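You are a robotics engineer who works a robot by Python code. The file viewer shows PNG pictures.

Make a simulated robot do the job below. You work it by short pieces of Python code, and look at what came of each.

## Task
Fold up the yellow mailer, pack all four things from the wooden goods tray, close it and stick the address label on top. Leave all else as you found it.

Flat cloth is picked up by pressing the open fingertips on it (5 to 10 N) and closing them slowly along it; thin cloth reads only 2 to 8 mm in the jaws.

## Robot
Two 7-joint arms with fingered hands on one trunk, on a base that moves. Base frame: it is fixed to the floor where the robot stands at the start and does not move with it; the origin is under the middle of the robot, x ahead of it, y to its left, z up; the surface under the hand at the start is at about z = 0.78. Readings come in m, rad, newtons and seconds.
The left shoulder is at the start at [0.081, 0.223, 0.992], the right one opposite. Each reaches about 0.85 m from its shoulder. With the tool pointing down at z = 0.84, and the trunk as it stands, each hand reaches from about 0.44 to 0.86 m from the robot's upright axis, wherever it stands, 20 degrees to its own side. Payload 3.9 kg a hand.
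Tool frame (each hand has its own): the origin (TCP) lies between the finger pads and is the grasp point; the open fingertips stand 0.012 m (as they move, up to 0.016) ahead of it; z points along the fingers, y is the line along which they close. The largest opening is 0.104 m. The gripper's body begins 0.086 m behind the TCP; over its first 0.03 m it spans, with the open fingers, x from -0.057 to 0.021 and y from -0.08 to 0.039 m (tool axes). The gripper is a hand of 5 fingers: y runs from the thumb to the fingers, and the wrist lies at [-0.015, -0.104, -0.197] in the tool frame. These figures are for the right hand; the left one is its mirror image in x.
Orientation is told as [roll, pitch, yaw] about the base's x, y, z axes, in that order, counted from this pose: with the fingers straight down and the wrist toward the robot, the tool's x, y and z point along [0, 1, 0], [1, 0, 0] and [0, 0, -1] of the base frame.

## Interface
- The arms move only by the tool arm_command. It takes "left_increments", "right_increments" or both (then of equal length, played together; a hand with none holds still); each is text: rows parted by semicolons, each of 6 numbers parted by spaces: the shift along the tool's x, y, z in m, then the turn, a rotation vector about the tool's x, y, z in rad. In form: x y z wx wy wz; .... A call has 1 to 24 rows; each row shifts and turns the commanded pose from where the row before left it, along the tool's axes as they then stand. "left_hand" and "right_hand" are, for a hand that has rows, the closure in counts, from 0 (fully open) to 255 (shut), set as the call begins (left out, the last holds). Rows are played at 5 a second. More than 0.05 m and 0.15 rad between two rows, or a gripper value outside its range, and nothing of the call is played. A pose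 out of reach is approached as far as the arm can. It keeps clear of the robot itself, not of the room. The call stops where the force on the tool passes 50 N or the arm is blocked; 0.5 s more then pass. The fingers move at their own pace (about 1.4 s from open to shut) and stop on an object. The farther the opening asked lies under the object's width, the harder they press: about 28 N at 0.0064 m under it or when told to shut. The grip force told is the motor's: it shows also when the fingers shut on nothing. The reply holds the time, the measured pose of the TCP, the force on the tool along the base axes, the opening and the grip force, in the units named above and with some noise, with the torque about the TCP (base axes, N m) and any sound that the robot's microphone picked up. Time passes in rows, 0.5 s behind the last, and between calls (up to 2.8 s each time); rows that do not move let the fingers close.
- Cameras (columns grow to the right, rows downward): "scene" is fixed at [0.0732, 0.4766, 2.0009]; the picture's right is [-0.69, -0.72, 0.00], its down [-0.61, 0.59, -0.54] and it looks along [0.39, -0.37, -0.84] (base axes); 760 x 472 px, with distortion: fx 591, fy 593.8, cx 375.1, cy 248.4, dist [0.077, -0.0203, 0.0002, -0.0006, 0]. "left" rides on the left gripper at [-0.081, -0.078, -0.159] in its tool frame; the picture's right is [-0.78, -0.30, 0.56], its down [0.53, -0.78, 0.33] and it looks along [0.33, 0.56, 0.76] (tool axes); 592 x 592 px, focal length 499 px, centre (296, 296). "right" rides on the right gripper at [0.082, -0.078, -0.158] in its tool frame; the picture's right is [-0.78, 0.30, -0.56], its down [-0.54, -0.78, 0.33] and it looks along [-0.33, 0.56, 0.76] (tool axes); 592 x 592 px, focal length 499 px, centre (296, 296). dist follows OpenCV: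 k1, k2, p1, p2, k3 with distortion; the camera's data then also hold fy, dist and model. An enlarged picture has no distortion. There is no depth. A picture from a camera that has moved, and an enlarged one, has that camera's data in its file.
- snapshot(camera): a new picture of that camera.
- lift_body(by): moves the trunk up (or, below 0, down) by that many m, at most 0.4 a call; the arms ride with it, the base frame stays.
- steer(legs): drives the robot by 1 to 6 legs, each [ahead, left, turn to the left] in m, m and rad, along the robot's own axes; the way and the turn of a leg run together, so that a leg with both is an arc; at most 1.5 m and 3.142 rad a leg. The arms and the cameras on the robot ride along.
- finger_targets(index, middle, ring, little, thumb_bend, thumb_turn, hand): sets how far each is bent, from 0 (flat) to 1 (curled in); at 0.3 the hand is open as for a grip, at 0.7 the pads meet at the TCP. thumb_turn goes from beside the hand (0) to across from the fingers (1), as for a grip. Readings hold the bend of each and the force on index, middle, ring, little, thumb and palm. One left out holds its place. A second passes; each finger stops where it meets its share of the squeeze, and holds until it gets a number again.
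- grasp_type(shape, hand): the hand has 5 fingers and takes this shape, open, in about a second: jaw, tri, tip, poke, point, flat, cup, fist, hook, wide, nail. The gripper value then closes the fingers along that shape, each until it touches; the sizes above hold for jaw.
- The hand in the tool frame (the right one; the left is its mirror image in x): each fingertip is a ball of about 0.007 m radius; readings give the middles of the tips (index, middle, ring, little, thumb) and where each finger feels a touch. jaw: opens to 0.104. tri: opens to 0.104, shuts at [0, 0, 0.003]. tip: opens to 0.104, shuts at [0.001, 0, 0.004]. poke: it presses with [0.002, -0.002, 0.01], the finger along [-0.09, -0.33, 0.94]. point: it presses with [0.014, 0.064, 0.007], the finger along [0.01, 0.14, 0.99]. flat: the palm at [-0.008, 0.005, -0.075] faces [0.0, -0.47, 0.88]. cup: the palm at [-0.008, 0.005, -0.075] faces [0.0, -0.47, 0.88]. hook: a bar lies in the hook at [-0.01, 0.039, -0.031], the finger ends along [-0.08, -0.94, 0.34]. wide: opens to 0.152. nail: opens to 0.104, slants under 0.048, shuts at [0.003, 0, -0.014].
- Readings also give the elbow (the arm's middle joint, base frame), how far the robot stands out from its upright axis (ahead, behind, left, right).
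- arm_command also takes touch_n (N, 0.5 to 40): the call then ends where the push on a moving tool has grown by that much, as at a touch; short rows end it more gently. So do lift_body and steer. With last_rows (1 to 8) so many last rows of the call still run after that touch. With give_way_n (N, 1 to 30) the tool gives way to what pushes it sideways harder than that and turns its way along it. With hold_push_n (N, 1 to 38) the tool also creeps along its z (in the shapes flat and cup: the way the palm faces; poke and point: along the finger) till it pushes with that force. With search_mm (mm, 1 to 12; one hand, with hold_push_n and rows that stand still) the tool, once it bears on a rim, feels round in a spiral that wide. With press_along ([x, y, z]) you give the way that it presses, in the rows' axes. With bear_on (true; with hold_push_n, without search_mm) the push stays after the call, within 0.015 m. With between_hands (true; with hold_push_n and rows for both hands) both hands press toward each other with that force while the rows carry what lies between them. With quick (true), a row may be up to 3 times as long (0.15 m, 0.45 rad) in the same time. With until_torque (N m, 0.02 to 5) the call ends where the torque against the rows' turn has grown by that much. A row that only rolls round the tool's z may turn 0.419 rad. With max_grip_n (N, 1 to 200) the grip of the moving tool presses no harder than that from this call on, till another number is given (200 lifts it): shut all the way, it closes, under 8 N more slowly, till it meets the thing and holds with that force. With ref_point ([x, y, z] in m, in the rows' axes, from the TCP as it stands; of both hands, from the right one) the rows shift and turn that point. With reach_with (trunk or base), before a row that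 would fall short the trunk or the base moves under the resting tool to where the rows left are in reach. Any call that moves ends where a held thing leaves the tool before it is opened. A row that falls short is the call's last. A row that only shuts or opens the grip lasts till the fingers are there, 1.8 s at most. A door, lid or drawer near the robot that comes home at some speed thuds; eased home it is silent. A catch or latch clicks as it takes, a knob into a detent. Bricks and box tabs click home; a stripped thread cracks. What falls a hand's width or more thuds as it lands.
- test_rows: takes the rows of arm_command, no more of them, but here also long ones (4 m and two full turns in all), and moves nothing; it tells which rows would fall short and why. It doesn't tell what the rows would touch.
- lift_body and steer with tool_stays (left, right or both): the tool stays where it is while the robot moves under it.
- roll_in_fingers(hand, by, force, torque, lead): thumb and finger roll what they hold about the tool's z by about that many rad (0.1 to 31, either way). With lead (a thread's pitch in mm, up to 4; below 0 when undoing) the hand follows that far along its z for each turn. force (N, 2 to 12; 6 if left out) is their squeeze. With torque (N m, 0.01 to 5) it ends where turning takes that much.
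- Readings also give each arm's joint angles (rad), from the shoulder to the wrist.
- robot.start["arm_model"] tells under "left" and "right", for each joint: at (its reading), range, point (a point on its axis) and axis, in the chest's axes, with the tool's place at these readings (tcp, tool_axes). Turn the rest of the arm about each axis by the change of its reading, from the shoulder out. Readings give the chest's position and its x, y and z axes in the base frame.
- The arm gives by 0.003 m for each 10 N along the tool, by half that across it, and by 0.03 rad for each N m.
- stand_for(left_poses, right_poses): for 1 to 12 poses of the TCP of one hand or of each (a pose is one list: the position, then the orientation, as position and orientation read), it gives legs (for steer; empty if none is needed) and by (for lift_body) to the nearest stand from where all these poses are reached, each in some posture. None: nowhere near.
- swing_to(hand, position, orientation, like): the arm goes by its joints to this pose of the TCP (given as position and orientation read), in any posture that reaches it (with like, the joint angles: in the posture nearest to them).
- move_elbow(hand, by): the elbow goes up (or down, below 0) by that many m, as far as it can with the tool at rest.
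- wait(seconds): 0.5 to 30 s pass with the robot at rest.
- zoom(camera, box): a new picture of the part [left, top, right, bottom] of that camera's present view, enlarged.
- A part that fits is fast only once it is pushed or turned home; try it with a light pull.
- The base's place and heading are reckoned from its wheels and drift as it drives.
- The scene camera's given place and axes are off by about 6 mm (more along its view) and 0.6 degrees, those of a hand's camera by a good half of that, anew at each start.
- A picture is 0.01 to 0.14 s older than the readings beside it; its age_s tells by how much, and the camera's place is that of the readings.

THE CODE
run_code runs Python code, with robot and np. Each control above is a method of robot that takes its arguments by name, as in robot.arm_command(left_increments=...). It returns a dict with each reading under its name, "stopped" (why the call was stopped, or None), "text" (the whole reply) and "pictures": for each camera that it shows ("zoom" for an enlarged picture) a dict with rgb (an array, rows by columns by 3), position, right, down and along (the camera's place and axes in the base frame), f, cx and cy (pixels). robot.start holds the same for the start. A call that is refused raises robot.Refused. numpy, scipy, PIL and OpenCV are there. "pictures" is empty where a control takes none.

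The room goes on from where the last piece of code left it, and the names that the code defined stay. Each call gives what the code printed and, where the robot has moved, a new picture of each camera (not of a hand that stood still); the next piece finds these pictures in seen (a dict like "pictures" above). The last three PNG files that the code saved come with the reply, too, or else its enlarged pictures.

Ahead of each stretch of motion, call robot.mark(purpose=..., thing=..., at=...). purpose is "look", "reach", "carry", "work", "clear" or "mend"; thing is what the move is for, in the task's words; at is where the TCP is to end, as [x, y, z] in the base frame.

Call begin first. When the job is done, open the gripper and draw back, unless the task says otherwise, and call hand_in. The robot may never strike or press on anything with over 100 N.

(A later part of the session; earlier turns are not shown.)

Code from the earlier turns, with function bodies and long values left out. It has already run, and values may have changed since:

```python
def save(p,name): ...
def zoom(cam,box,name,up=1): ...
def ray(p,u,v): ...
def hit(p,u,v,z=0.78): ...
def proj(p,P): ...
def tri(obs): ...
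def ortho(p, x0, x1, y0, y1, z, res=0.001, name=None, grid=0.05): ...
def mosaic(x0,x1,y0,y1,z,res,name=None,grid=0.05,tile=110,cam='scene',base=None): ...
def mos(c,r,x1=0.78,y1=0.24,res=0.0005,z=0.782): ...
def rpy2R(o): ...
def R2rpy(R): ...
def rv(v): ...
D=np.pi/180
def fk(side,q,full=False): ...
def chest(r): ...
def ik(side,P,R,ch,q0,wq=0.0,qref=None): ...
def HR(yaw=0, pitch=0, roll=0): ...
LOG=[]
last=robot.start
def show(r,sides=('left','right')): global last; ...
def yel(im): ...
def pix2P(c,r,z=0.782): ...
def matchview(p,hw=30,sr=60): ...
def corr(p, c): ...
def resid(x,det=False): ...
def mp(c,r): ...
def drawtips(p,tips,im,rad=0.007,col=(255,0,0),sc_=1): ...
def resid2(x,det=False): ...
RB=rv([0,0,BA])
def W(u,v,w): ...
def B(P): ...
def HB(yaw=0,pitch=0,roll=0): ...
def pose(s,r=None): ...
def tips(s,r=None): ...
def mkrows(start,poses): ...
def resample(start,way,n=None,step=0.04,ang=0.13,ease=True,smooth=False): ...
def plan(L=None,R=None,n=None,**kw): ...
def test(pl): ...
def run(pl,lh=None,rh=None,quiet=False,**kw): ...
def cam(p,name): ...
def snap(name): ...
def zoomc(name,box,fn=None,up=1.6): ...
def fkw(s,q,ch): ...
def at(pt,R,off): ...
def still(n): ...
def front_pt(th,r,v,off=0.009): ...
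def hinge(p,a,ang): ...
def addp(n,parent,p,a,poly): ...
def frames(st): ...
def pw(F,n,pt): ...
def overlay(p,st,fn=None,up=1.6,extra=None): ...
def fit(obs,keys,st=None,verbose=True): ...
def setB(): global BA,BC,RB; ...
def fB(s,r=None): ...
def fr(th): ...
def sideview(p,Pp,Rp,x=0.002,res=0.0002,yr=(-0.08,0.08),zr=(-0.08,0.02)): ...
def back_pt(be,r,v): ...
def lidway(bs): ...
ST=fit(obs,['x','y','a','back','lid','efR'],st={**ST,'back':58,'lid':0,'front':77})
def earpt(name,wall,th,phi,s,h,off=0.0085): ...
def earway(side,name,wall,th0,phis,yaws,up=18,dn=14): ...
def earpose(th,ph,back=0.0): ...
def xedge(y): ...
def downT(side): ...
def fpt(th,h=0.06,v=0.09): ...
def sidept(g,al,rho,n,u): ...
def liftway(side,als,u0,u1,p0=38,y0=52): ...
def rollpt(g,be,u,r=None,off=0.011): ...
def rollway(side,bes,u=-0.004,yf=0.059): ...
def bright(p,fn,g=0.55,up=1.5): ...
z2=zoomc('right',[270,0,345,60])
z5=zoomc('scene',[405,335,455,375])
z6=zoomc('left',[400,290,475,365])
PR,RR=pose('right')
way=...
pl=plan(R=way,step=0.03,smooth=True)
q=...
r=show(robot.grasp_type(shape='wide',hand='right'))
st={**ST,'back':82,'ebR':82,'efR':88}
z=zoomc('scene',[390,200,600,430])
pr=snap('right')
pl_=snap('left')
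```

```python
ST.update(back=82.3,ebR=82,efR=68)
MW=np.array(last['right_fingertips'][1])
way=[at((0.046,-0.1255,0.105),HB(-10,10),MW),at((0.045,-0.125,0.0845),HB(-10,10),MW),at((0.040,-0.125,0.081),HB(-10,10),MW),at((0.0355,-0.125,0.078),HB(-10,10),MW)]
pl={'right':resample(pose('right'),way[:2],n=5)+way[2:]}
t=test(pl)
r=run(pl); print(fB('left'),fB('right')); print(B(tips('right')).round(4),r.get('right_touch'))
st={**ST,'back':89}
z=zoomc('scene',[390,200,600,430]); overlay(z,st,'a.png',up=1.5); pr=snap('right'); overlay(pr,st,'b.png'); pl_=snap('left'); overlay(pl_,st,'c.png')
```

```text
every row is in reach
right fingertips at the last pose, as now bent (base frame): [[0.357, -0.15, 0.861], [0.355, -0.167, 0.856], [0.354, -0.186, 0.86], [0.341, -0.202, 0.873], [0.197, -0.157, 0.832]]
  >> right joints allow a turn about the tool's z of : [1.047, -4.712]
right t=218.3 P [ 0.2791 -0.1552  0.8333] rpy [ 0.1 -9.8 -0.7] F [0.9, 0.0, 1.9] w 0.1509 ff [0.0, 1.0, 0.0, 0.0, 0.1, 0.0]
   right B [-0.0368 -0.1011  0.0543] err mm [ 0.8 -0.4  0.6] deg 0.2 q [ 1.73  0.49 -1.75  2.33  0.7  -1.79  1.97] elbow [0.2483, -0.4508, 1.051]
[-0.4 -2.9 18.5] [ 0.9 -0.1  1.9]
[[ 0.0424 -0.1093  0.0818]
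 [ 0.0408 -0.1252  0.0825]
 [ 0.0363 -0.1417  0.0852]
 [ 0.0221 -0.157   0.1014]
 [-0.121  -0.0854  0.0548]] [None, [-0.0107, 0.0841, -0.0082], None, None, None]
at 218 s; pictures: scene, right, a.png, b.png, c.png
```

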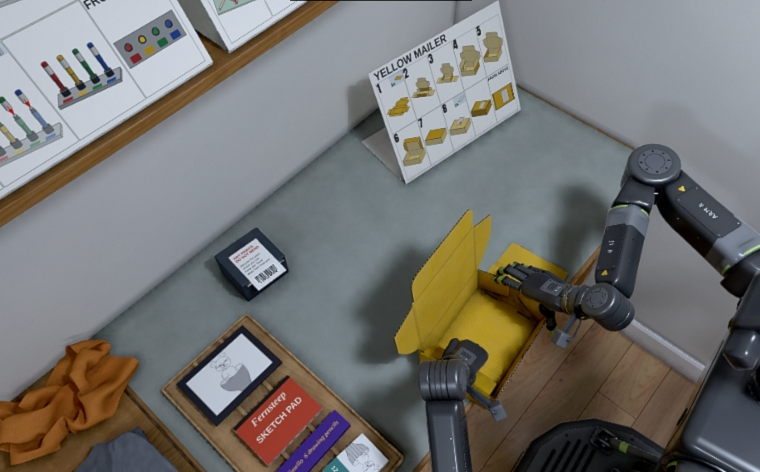

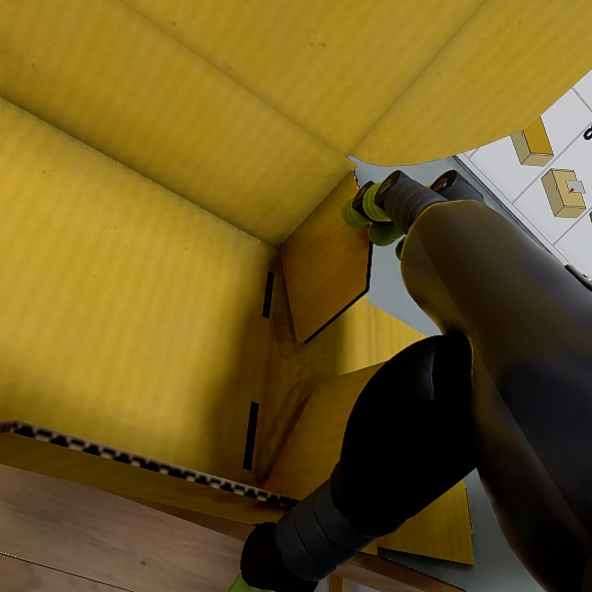

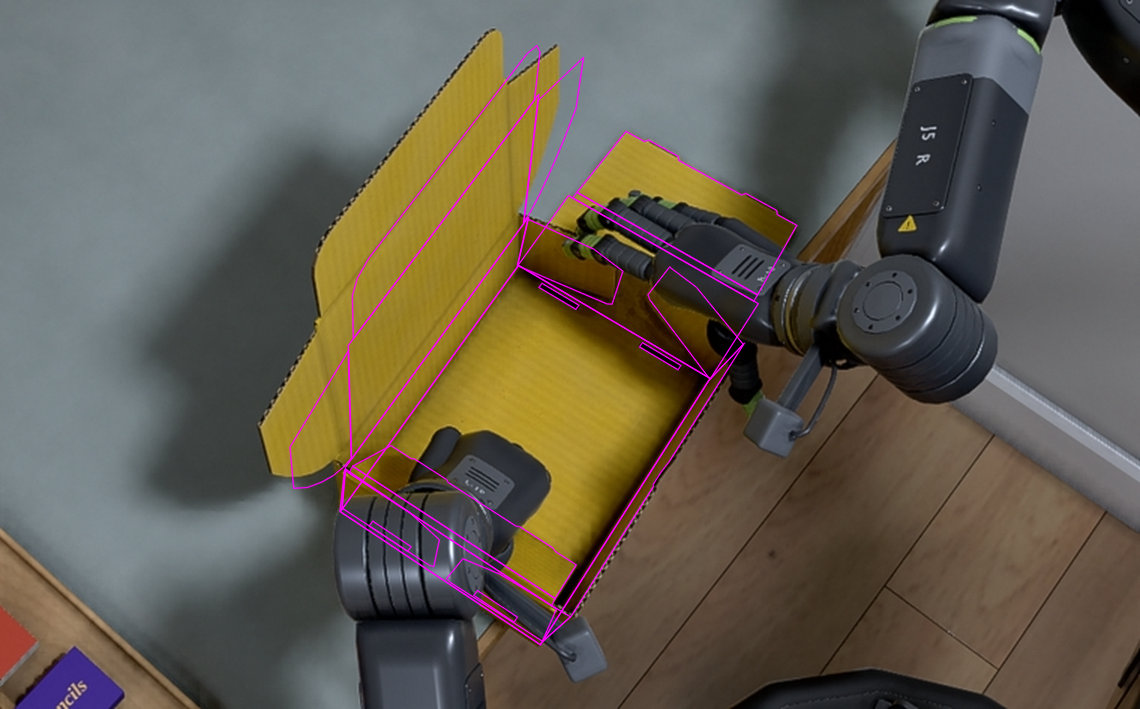

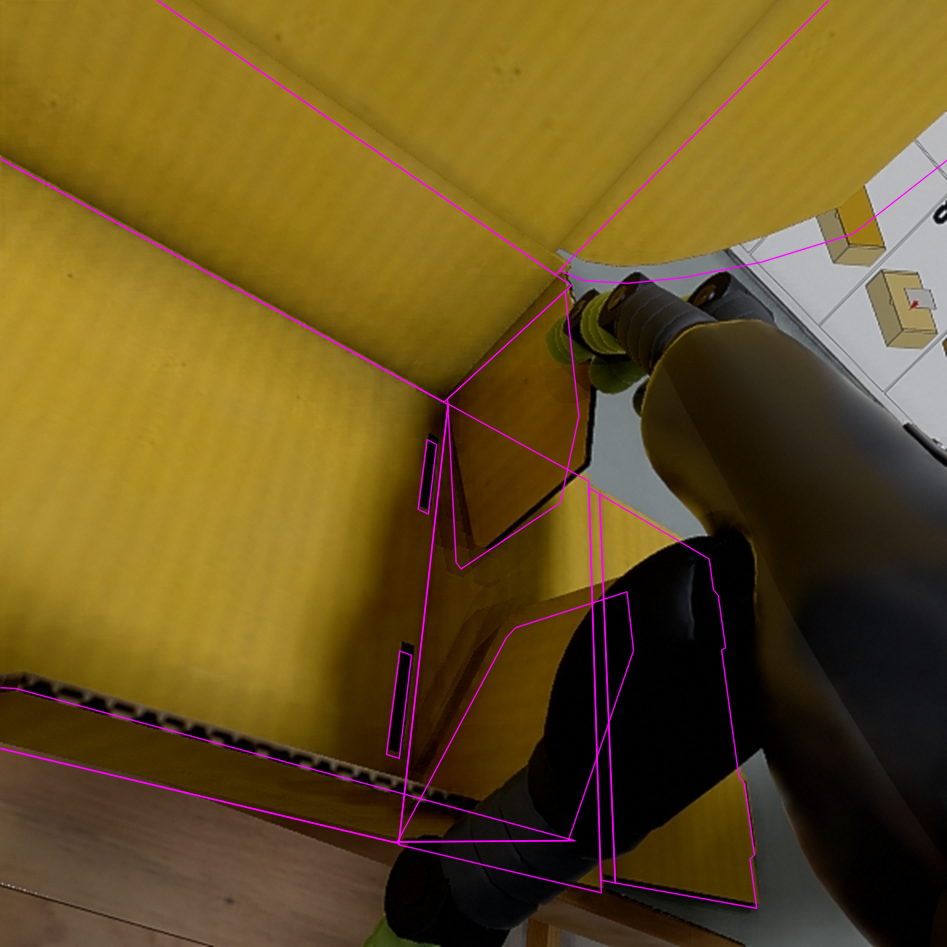

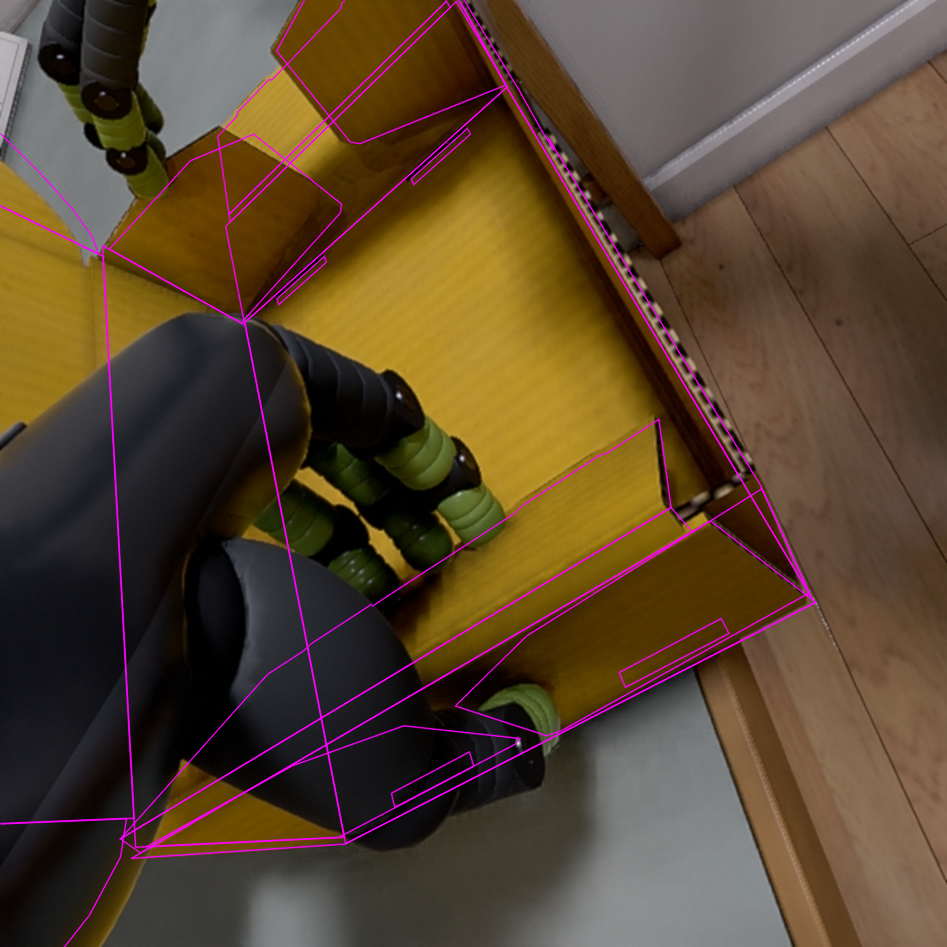

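```python
robot.mark(purpose="work",thing="front and back wall of the yellow mailer, held upright",at=[float(x) for x in pose('right')[0]])
r=show(robot.finger_targets(middle=0.26,thumb_bend=0.39,hand='right')); print(B(tips('right')).round(4),r['right_bend'],r.get('right_touch'))
r=show(robot.wait(seconds=1.0)); print(B(tips('right')).round(4),r['right_bend']); print(B(tips('left')).round(3))
st={**ST,'back':89,'front':89}
z=zoomc('scene',[390,200,600,430]); overlay(z,st,'a.png',up=1.5); pr=snap('right'); overlay(pr,st,'b.png'); pl_=snap('left'); overlay(pl_,st,'c.png')
```

```text
left t=219.6 P [0.2657 0.0518 0.8277] rpy [  1.2   0.6 -79.6] F [2.9, -1.6, 15.4] w 0.0406 ff [10.8, 2.1, 0.2, 0.1, 4.0, 0.0]
right t=219.6 P [ 0.2789 -0.156   0.834 ] rpy [  0.1 -10.4  -0.7] F [-1.8, -0.6, 3.8] w 0.1175 ff [0.0, 4.0, 0.0, 0.0, 0.7, 0.0]
[[ 0.0417 -0.11    0.0834]
 [ 0.0316 -0.1244  0.0672]
 [ 0.0357 -0.1424  0.0867]
 [ 0.0213 -0.1576  0.1029]
 [-0.0857 -0.1177  0.0472]] [0.14, 0.22, 0.13, 0.01, 0.0, 1.0] [None, [-0.0069, 0.0784, 0.0085], None, None, [-0.0145, -0.0279, -0.0243]]
left t=220.7 P [0.2658 0.0518 0.8275] rpy [  1.    0.6 -79.7] F [2.2, -1.1, 16.2] w 0.039 ff [11.2, 2.1, 0.3, 0.0, 3.7, 0.1]
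right t=220.7 P [ 0.2787 -0.1562  0.834 ] rpy [  0.1 -10.5  -0.7] F [-0.9, -0.9, 4.0] w 0.1113 ff [0.0, 4.1, 0.0, 0.0, 0.1, 0.0]
[[ 0.0415 -0.1102  0.0835]
 [ 0.0306 -0.1258  0.0659]
 [ 0.0354 -0.1425  0.0869]
 [ 0.0219 -0.1579  0.1043]
 [-0.0795 -0.1145  0.0455]] [0.14, 0.23, 0.13, 0.01, 0.33, 1.0]
[[-0.021  0.078  0.044]
 [-0.005  0.077  0.046]
 [ 0.01   0.083  0.05 ]
 [ 0.027  0.081  0.061]
 [-0.018  0.13   0.046]]
at 221 s; pictures: scene, right, a.png, b.png, c.png
```

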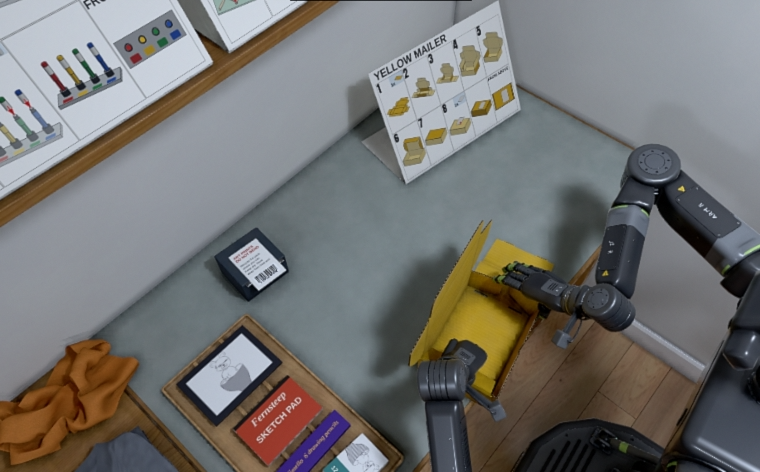

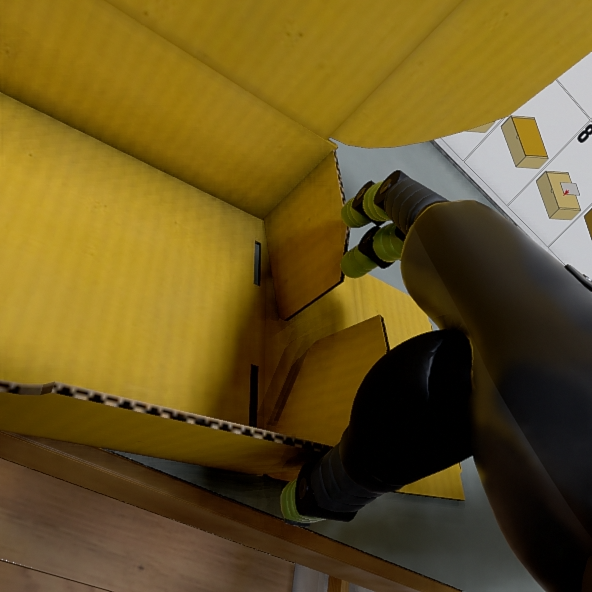

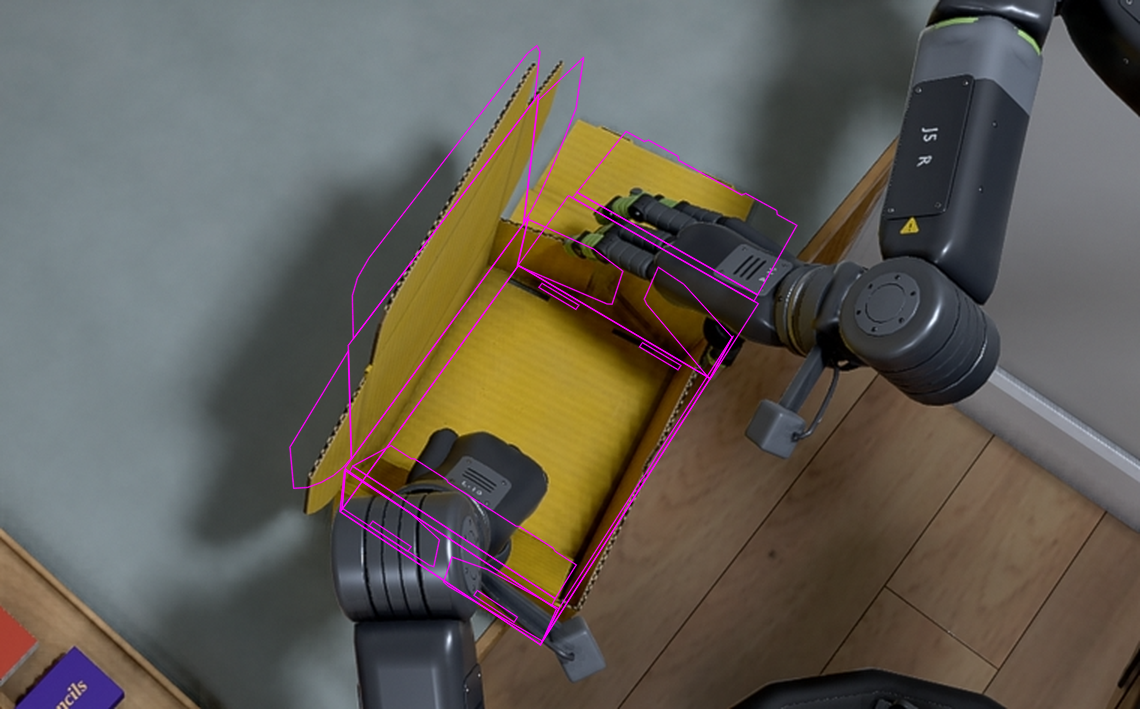

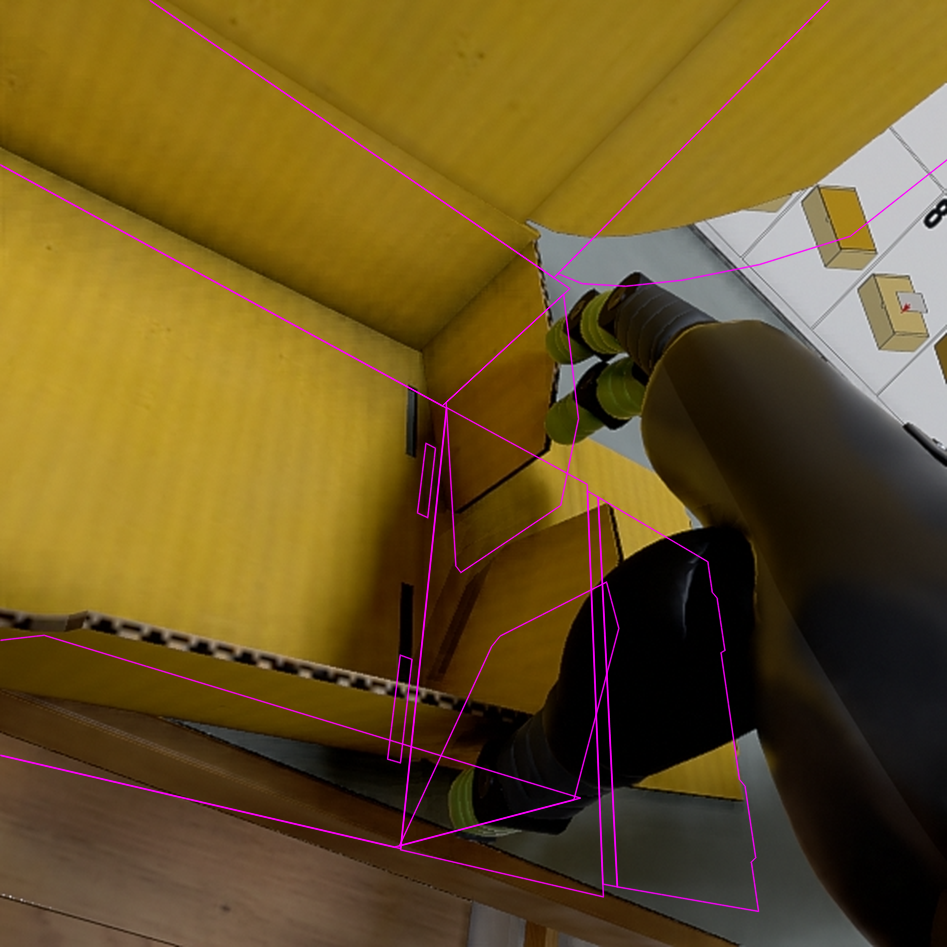

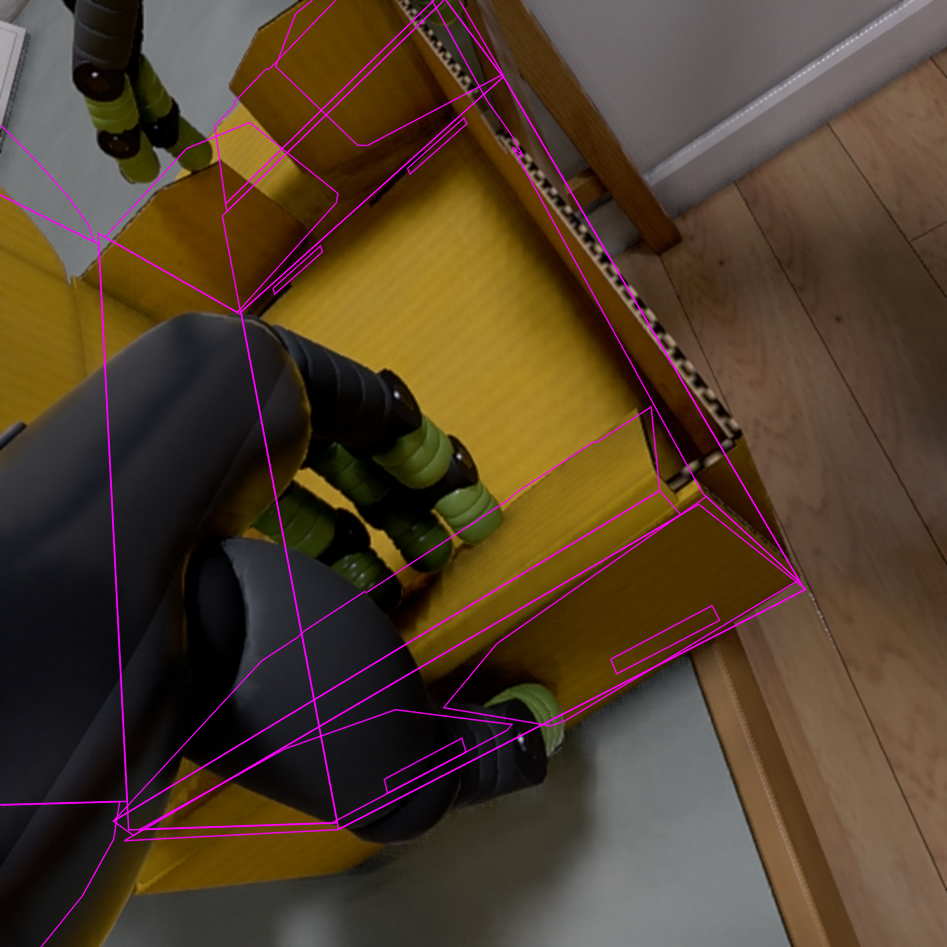

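```python
kz=1/1.5; k=1/1.6
obs=[(pr,'floor',(0.08,-0.119),(422*k,350*k)),(pr,'floor',(0.058,-0.1127),(407*k,386*k)),(pr,'floor',(0.0265,-0.1127),(406*k,454*k)),(pr,'floor',(-0.0265,-0.1127),(400*k,583*k)),
(pr,'back',(0.153,-0.118),(540*k,236*k)),(pr,'ebR',(0.1345,-0.1926),(548*k,452*k)),(pr,'front',(-0.152,-0.011),(88*k,614*k)),(pr,'efR',(-0.1345,-0.1926),(607*k,504*k)),
(z,'innerR',(0.0733,-0.2723),(578*kz,121*kz)),(z,'dustR',(0.2784,-0.174),(561*kz,62*kz)),(z,'dustL',(0.2208,0.174),(308*kz,512*kz)),
(pl_,'innerL',(-0.0733,0.2723,0.0),(637*k,408*k)),(pl_,'floor',(-0.08,0.1205,0.0),(792*k,570*k)),(pl_,'sideL',(0.0803,0.195,0.0),(140*k,893*k)),(pl_,'sideL',(-0.0803,0.195,0.0),(697*k,492*k)),(pl_,'front',(-0.152,0.118,0.0),(741*k,432*k))]
st=fit(obs,['x','y','a','front','back','lid','stripL','sideL','ebR','efR'],{**ST,'back':92})
ST.update(st); setB()
print(B(tips('right')).round(4)); print(B(tips('left')).round(4)); print(last['right_fingertips']); print('L',B(pose('left')[0]),(R2rpy(RB.T@pose('left')[1])/D).round(1),'R',B(pose('right')[0]),(R2rpy(RB.T@pose('right')[1])/D).round(1))
overlay(z,st,'a.png',up=1.5); overlay(pr,st,'b.png'); overlay(pl_,st,'c.png')
```

```text
{'x': 0.3091, 'y': -0.044, 'a': 15.0048, 'front': 82.4089, 'back': 91.7876, 'lid': 0.0617, 'stripL': 35.7585, 'sideL': 88.8801, 'ebR': 79.3796, 'efR': 71.2072} res mm [ 0.6  0.9  0.8  0.8  0.4  0.4  1.   2.   0.7 -0.4  0.  -0.1 -0.1  1.2 -0.5  0.6 -1.6 -2.  -0.2 -0.6 -0.5  2.7 -0.7  0.6  1.8  1.2 -2.1  0.7 -0.2 -0.5 -0.4
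  1.2]
[[ 0.0192 -0.1164  0.0835]
 [ 0.0068 -0.1308  0.0659]
 [ 0.0099 -0.148   0.0869]
 [-0.005  -0.162   0.1043]
 [-0.1016 -0.1088  0.0455]]
[[-0.0247  0.0769  0.0436]
 [-0.0085  0.0749  0.0456]
 [ 0.0072  0.0785  0.0495]
 [ 0.0238  0.0758  0.0612]
 [-0.016   0.1284  0.0462]]
[[0.0058, 0.0829, -0.0136], [-0.0115, 0.0718, 0.0023], [-0.0271, 0.0832, -0.017], [-0.0446, 0.076, -0.0361], [-0.0197, -0.0404, 0.0021]]
L [-0.017   0.1038  0.0485] [  1.    0.6 -94.7] R [-0.0584 -0.1005  0.055 ] [  0.1 -10.5 -15.7]
at 221 s; pictures: a.png, b.png, c.png
```

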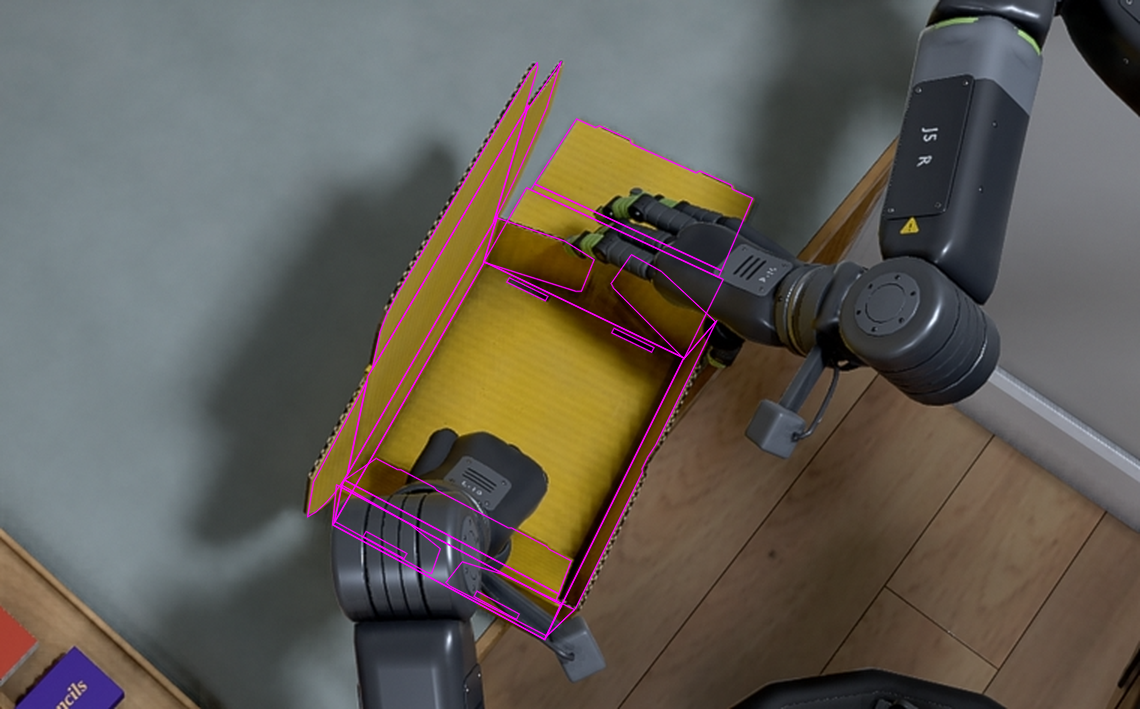

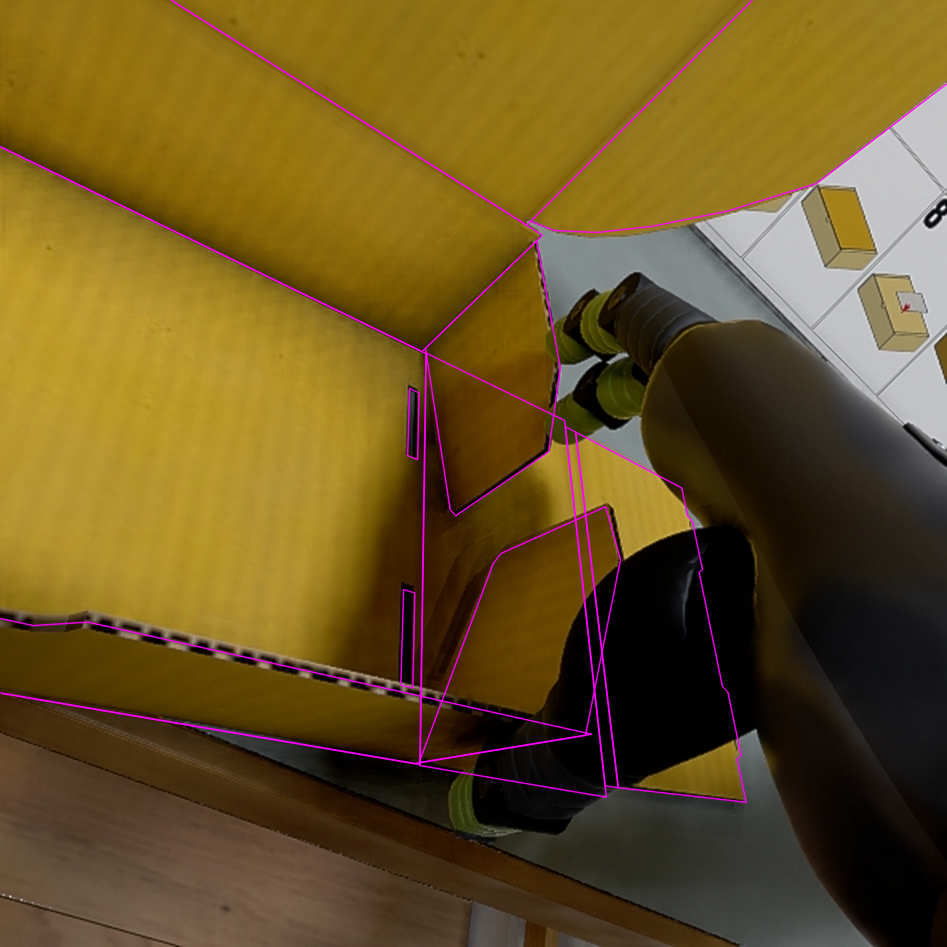

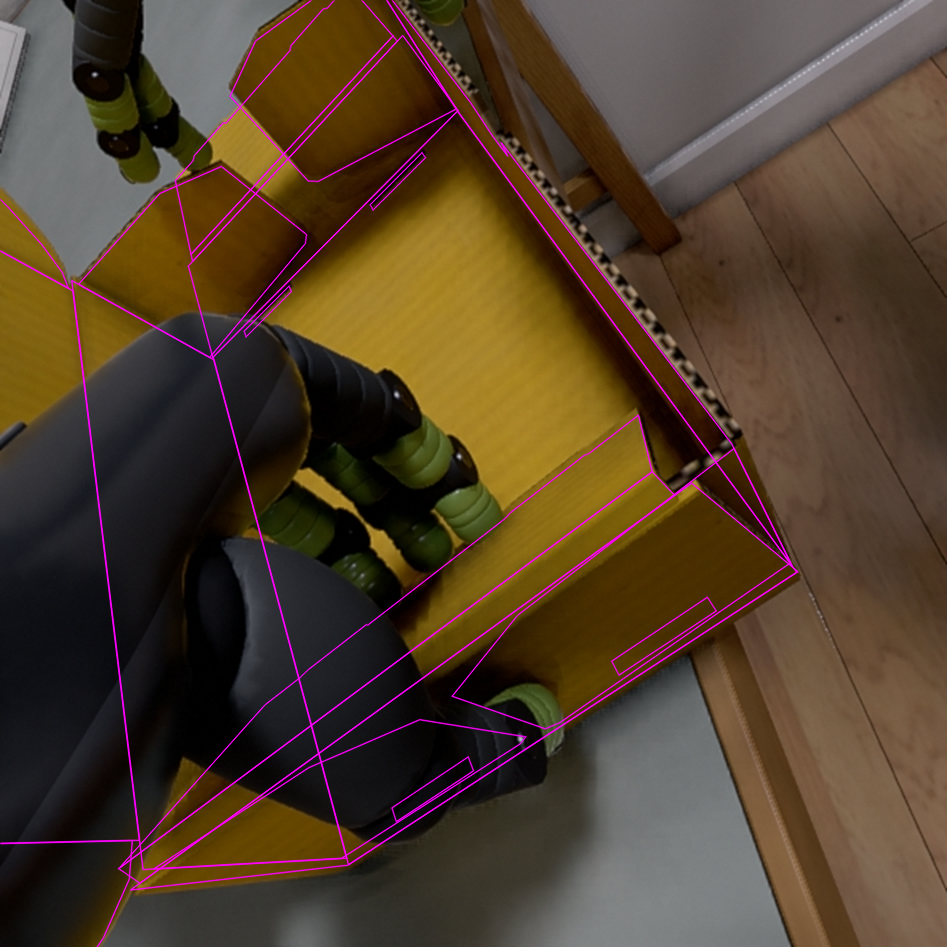

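```python
PL,RL=pose('left')
r=run(plan(L=[(PL+RB@np.array([0,0.0,0.0095]),rv([0,0,4*D])@RL)],n=3)); print(fB('left'),fB('right'))
r=show(robot.finger_targets(thumb_bend=0.52,thumb_turn=1.0,hand='right')); print(B(tips('right')).round(4),r['right_bend'],r.get('right_touch'))
r=show(robot.wait(seconds=0.5)); print(B(tips('right')).round(4),r['right_bend'],r['right_fingertips'][4]); print(B(tips('left')).round(3))
st={**ST,'front':89}
z=zoomc('scene',[390,200,600,430]); overlay(z,st,'a.png',up=1.5); pr=snap('right'); overlay(pr,st,'b.png'); pl_=snap('left'); overlay(pl_,st,'c.png')
```

```text
>> left joints allow a turn about the tool's z of : [2.793, -2.967]
left t=222.5 P [0.2626 0.0515 0.8307] rpy [  0.5   1.1 -75.9] F [-0.9, 0.7, 0.0] w 0.0359 ff [4.7, 1.9, 0.2, 0.0, 7.3, 0.0]
   left B [-0.0202  0.1043  0.0517] err mm [-3.2 -0.3 -6.3] deg 0.7 q [ 0.96  0.7  -0.61  1.95  1.46 -1.56 -0.54] elbow [0.0348, 0.3108, 0.8889]
[-0.7  0.9  0. ] [0.  0.4 0.4]
left t=224.5 P [0.2627 0.0514 0.8311] rpy [  0.7   0.9 -75.9] F [0.2, -0.6, 0.8] w 0.0313 ff [11.0, 6.0, 2.5, 0.0, 21.6, 0.0]
right t=224.5 P [ 0.2787 -0.1555  0.8343] rpy [ 0.1 -9.7 -0.7] F [-0.1, -0.3, 0.0] w 0.1159 ff [0.1, 0.0, 0.0, 0.0, 0.0, 0.0]
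[[ 0.0198 -0.1157  0.0827]
 [-0.0018 -0.1271  0.0596]
 [ 0.0106 -0.1474  0.086 ]
 [-0.0029 -0.1622  0.1049]
 [-0.1019 -0.0892  0.043 ]] [0.14, 0.28, 0.13, 0.0, 0.33, 1.0] None
left t=225.0 P [0.2611 0.052  0.8318] rpy [  0.7   0.9 -75.9] F [0.2, -0.1, 0.3] w 0.0308 ff [11.0, 5.6, 2.5, 0.0, 21.8, 0.1]
right t=225.0 P [ 0.2788 -0.1556  0.8342] rpy [ 0.1 -9.7 -0.7] F [-0.1, 0.1, -0.3] w 0.1159 ff [0.1, 0.0, 0.0, 0.0, 0.0, 0.1]
[[ 0.0199 -0.1159  0.0826]
 [-0.0017 -0.1272  0.0595]
 [ 0.0107 -0.1475  0.0859]
 [-0.0028 -0.1623  0.1049]
 [-0.1018 -0.0893  0.0429]] [0.14, 0.28, 0.13, 0.0, 0.33, 1.0] [-0.0016, -0.0463, 0.0046]
[[-0.028  0.081  0.048]
 [-0.011  0.079  0.049]
 [ 0.006  0.084  0.053]
 [ 0.021  0.082  0.065]
 [-0.023  0.127  0.051]]
at 225 s; pictures: scene, right, left, a.png, b.png, c.png
```

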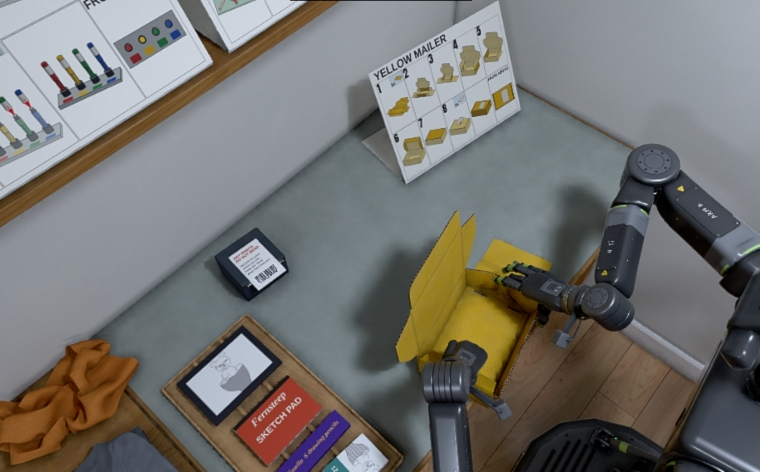

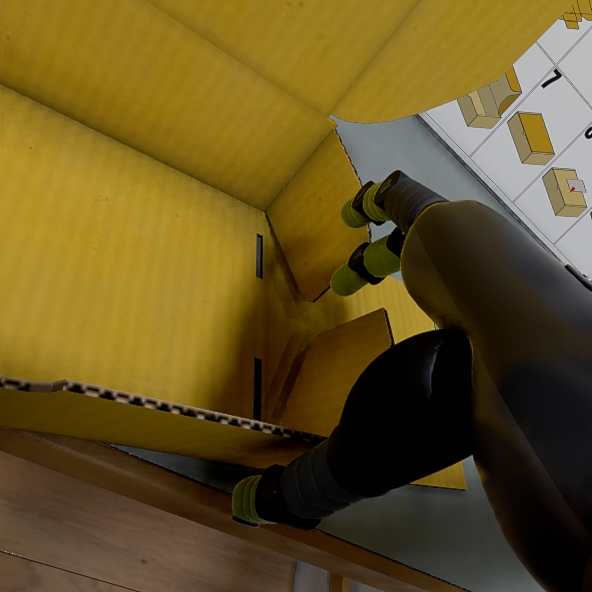

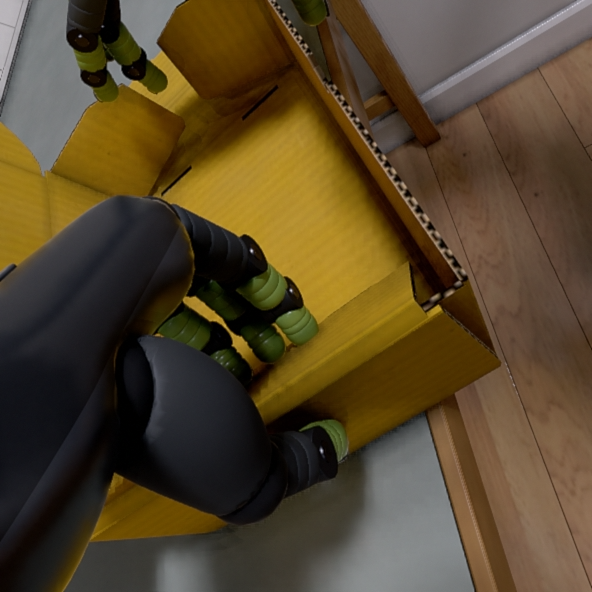

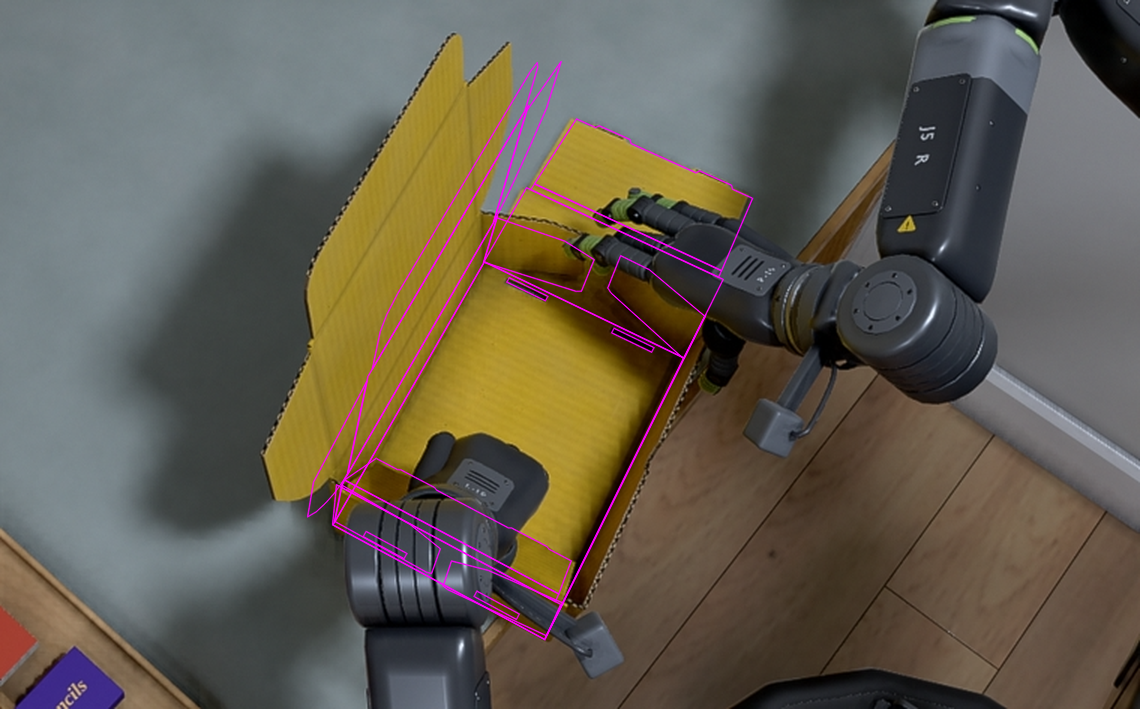

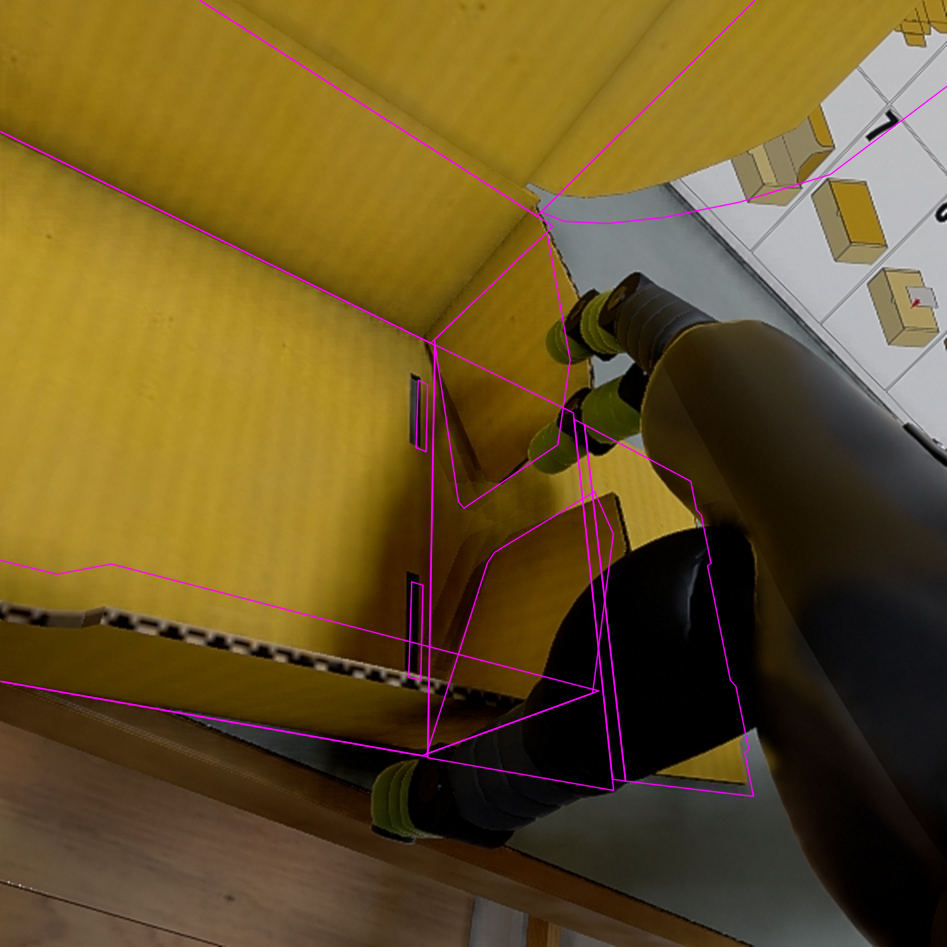

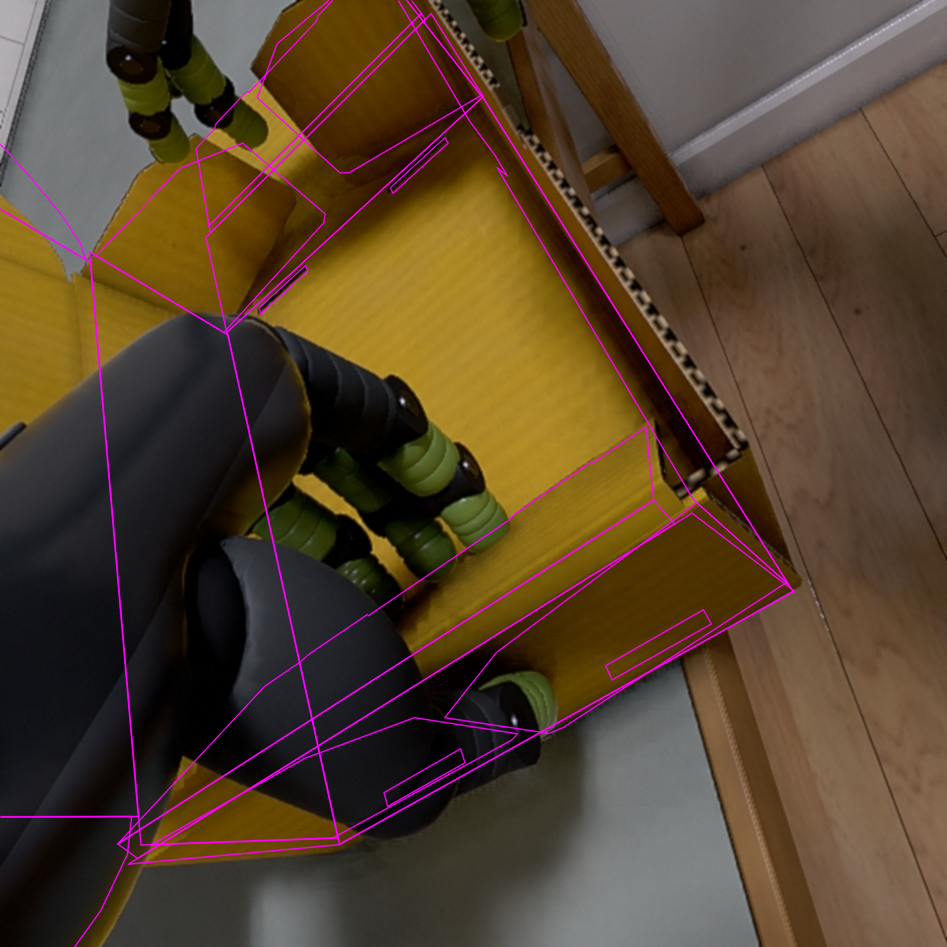

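```python
kz=1/1.5; k=1/1.6
obs=[(pr,'floor',(0.08,-0.119),(428*k,340*k)),(pr,'floor',(0.058,-0.1127),(410*k,374*k)),(pr,'floor',(0.0265,-0.1127),(410*k,444*k)),(pr,'floor',(-0.0265,-0.1127),(406*k,572*k)),
(pr,'back',(0.153,-0.118),(541*k,196*k)),(pr,'front',(-0.152,-0.011),(105*k,609*k)),(pr,'efR',(-0.1345,-0.1926),(613*k,493*k)),(pl_,'ebR',(0.1345,-0.1926),(195*k,134*k)),(pl_,'ebR',(0.085,-0.1926),(296*k,200*k)),
(z,'innerR',(0.0733,-0.2723),(574*kz,120*kz)),(z,'dustR',(0.2784,-0.174),(509*kz,43*kz)),(z,'dustL',(0.2208,0.174),(275*kz,499*kz)),
(pl_,'innerL',(-0.0733,0.2723,0.0),(653*k,420*k)),(pl_,'floor',(-0.08,0.1205,0.0),(799*k,586*k)),(pl_,'sideL',(0.0803,0.195,0.0),(135*k,866*k)),(pl_,'sideL',(-0.0803,0.195,0.0),(706*k,497*k)),(pl_,'front',(-0.152,0.118,0.0),(747*k,442*k))]
st=fit(obs,['x','y','a','front','back','lid','stripL','sideL','ebR','efR'],{**ST,'back':82})
ST.update(st); setB()
E=B(pw(frames(ST),'ebR',(0.148,-0.118-0.04,0.00075))); print('ear top',E)
MW30=np.array([-0.0114,0.074,-0.007])
PL,RL=pose('left'); PR,RR=pose('right')
up=at(E+np.array([0,0,0.034]),HB(-12,10),MW30)
pl=plan(L=[(PL,RL)],R=[(PR+np.array([0,0,0.022]),RR),up],n=5)
robot.mark(purpose="mend",thing="front and back wall of the yellow mailer, to be held upright together",at=[float(x) for x in at(E+np.array([0,0,0.008]),HB(-12,10),MW30)[0]])
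r=run(pl,lh=165,max_grip_n=7)
r=show(robot.grasp_type(shape='wide',hand='right')); print(r['right_fingertips'],r['right_bend']); print(B(tips('right')).round(3)); print(B(tips('left')).round(3))
z=zoomc('scene',[390,200,600,430]); overlay(z,ST,'a.png',up=1.5); pr=snap('right'); overlay(pr,ST,'b.png'); pl_=snap('left'); overlay(pl_,ST,'c.png')
```

```text
{'x': 0.3082, 'y': -0.0437, 'a': 15.8544, 'front': 82.5785, 'back': 81.574, 'lid': -0.0669, 'stripL': 37.1207, 'sideL': 90.2819, 'ebR': 74.6245, 'efR': 71.493} res mm [ 0.3  0.1  1.8  1.   1.2  0.1  1.6  2.1  1.   0.7 -0.5  1.2 -0.3  0.4  0.   2.  -0.2 -1.5 -2.1 -1.3 -0.4 -0.1 -0.3  2.5 -0.4  0.3  1.   0.2 -0.  -0.1 -0.8
  0.6  0.6  3.3]
ear top [ 0.052  -0.1293  0.0744]
  >> left joints allow a turn about the tool's z of : [2.793, -2.967]
  >> right joints allow a turn about the tool's z of : [1.396, -4.538]
left t=226.5 P [0.2611 0.0522 0.8316] rpy [  0.6   1.5 -75.9] F [0.1, 1.0, 0.2] w 0.0383 ff [2.5, 0.1, 0.0, 0.0, 3.7, 0.0]
right t=226.5 P [ 0.3229 -0.1463  0.8651] rpy [ -0.2 -10.1   3.7] F [-0.9, -0.5, -0.9] w 0.1228 ff [0.0, 0.0, 0.1, 0.0, 0.7, 0.0]
   left B [-0.0192  0.1051  0.0526] err mm [ 0.   0.2 -0.2] deg 0.6 q [ 0.97  0.7  -0.61  1.95  1.46 -1.57 -0.53] elbow [0.0337, 0.3079, 0.8869]
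   right B [-0.0139 -0.1027  0.0861] err mm [ 1.6  1.  -2.5] deg 0.3 q [ 1.81  0.54 -1.69  2.23  0.77 -1.65  1.78] elbow [0.2415, -0.4648, 1.0713]
left t=227.4 P [0.261  0.0522 0.8319] rpy [  0.6   1.4 -75.9] F [-0.3, 0.8, 1.2] w 0.0336 ff [4.1, 0.5, 0.0, 0.0, 5.7, 0.1]
right t=227.4 P [ 0.3228 -0.1461  0.8651] rpy [ -0.2 -10.1   3.6] F [-0.3, -0.2, 0.0] w 0.1513 ff [0.0, 0.1, 0.1, 0.0, 0.1, 0.0]
[[0.0064, 0.0819, -0.0141], [-0.0109, 0.0841, -0.0127], [-0.0282, 0.0831, -0.0168], [-0.0452, 0.0759, -0.0356], [0.0, -0.0827, -0.0154]] [0.14, 0.16, 0.13, 0.01, 0.0, 1.0]
[[ 0.064 -0.113  0.114]
 [ 0.062 -0.13   0.113]
 [ 0.057 -0.147  0.117]
 [ 0.043 -0.161  0.135]
 [-0.096 -0.085  0.087]]
[[-0.026  0.079  0.048]
 [-0.009  0.08   0.048]
 [ 0.008  0.083  0.052]
 [ 0.023  0.082  0.065]
 [-0.02   0.128  0.051]]
at 227 s; pictures: scene, right, a.png, b.png, c.png
```

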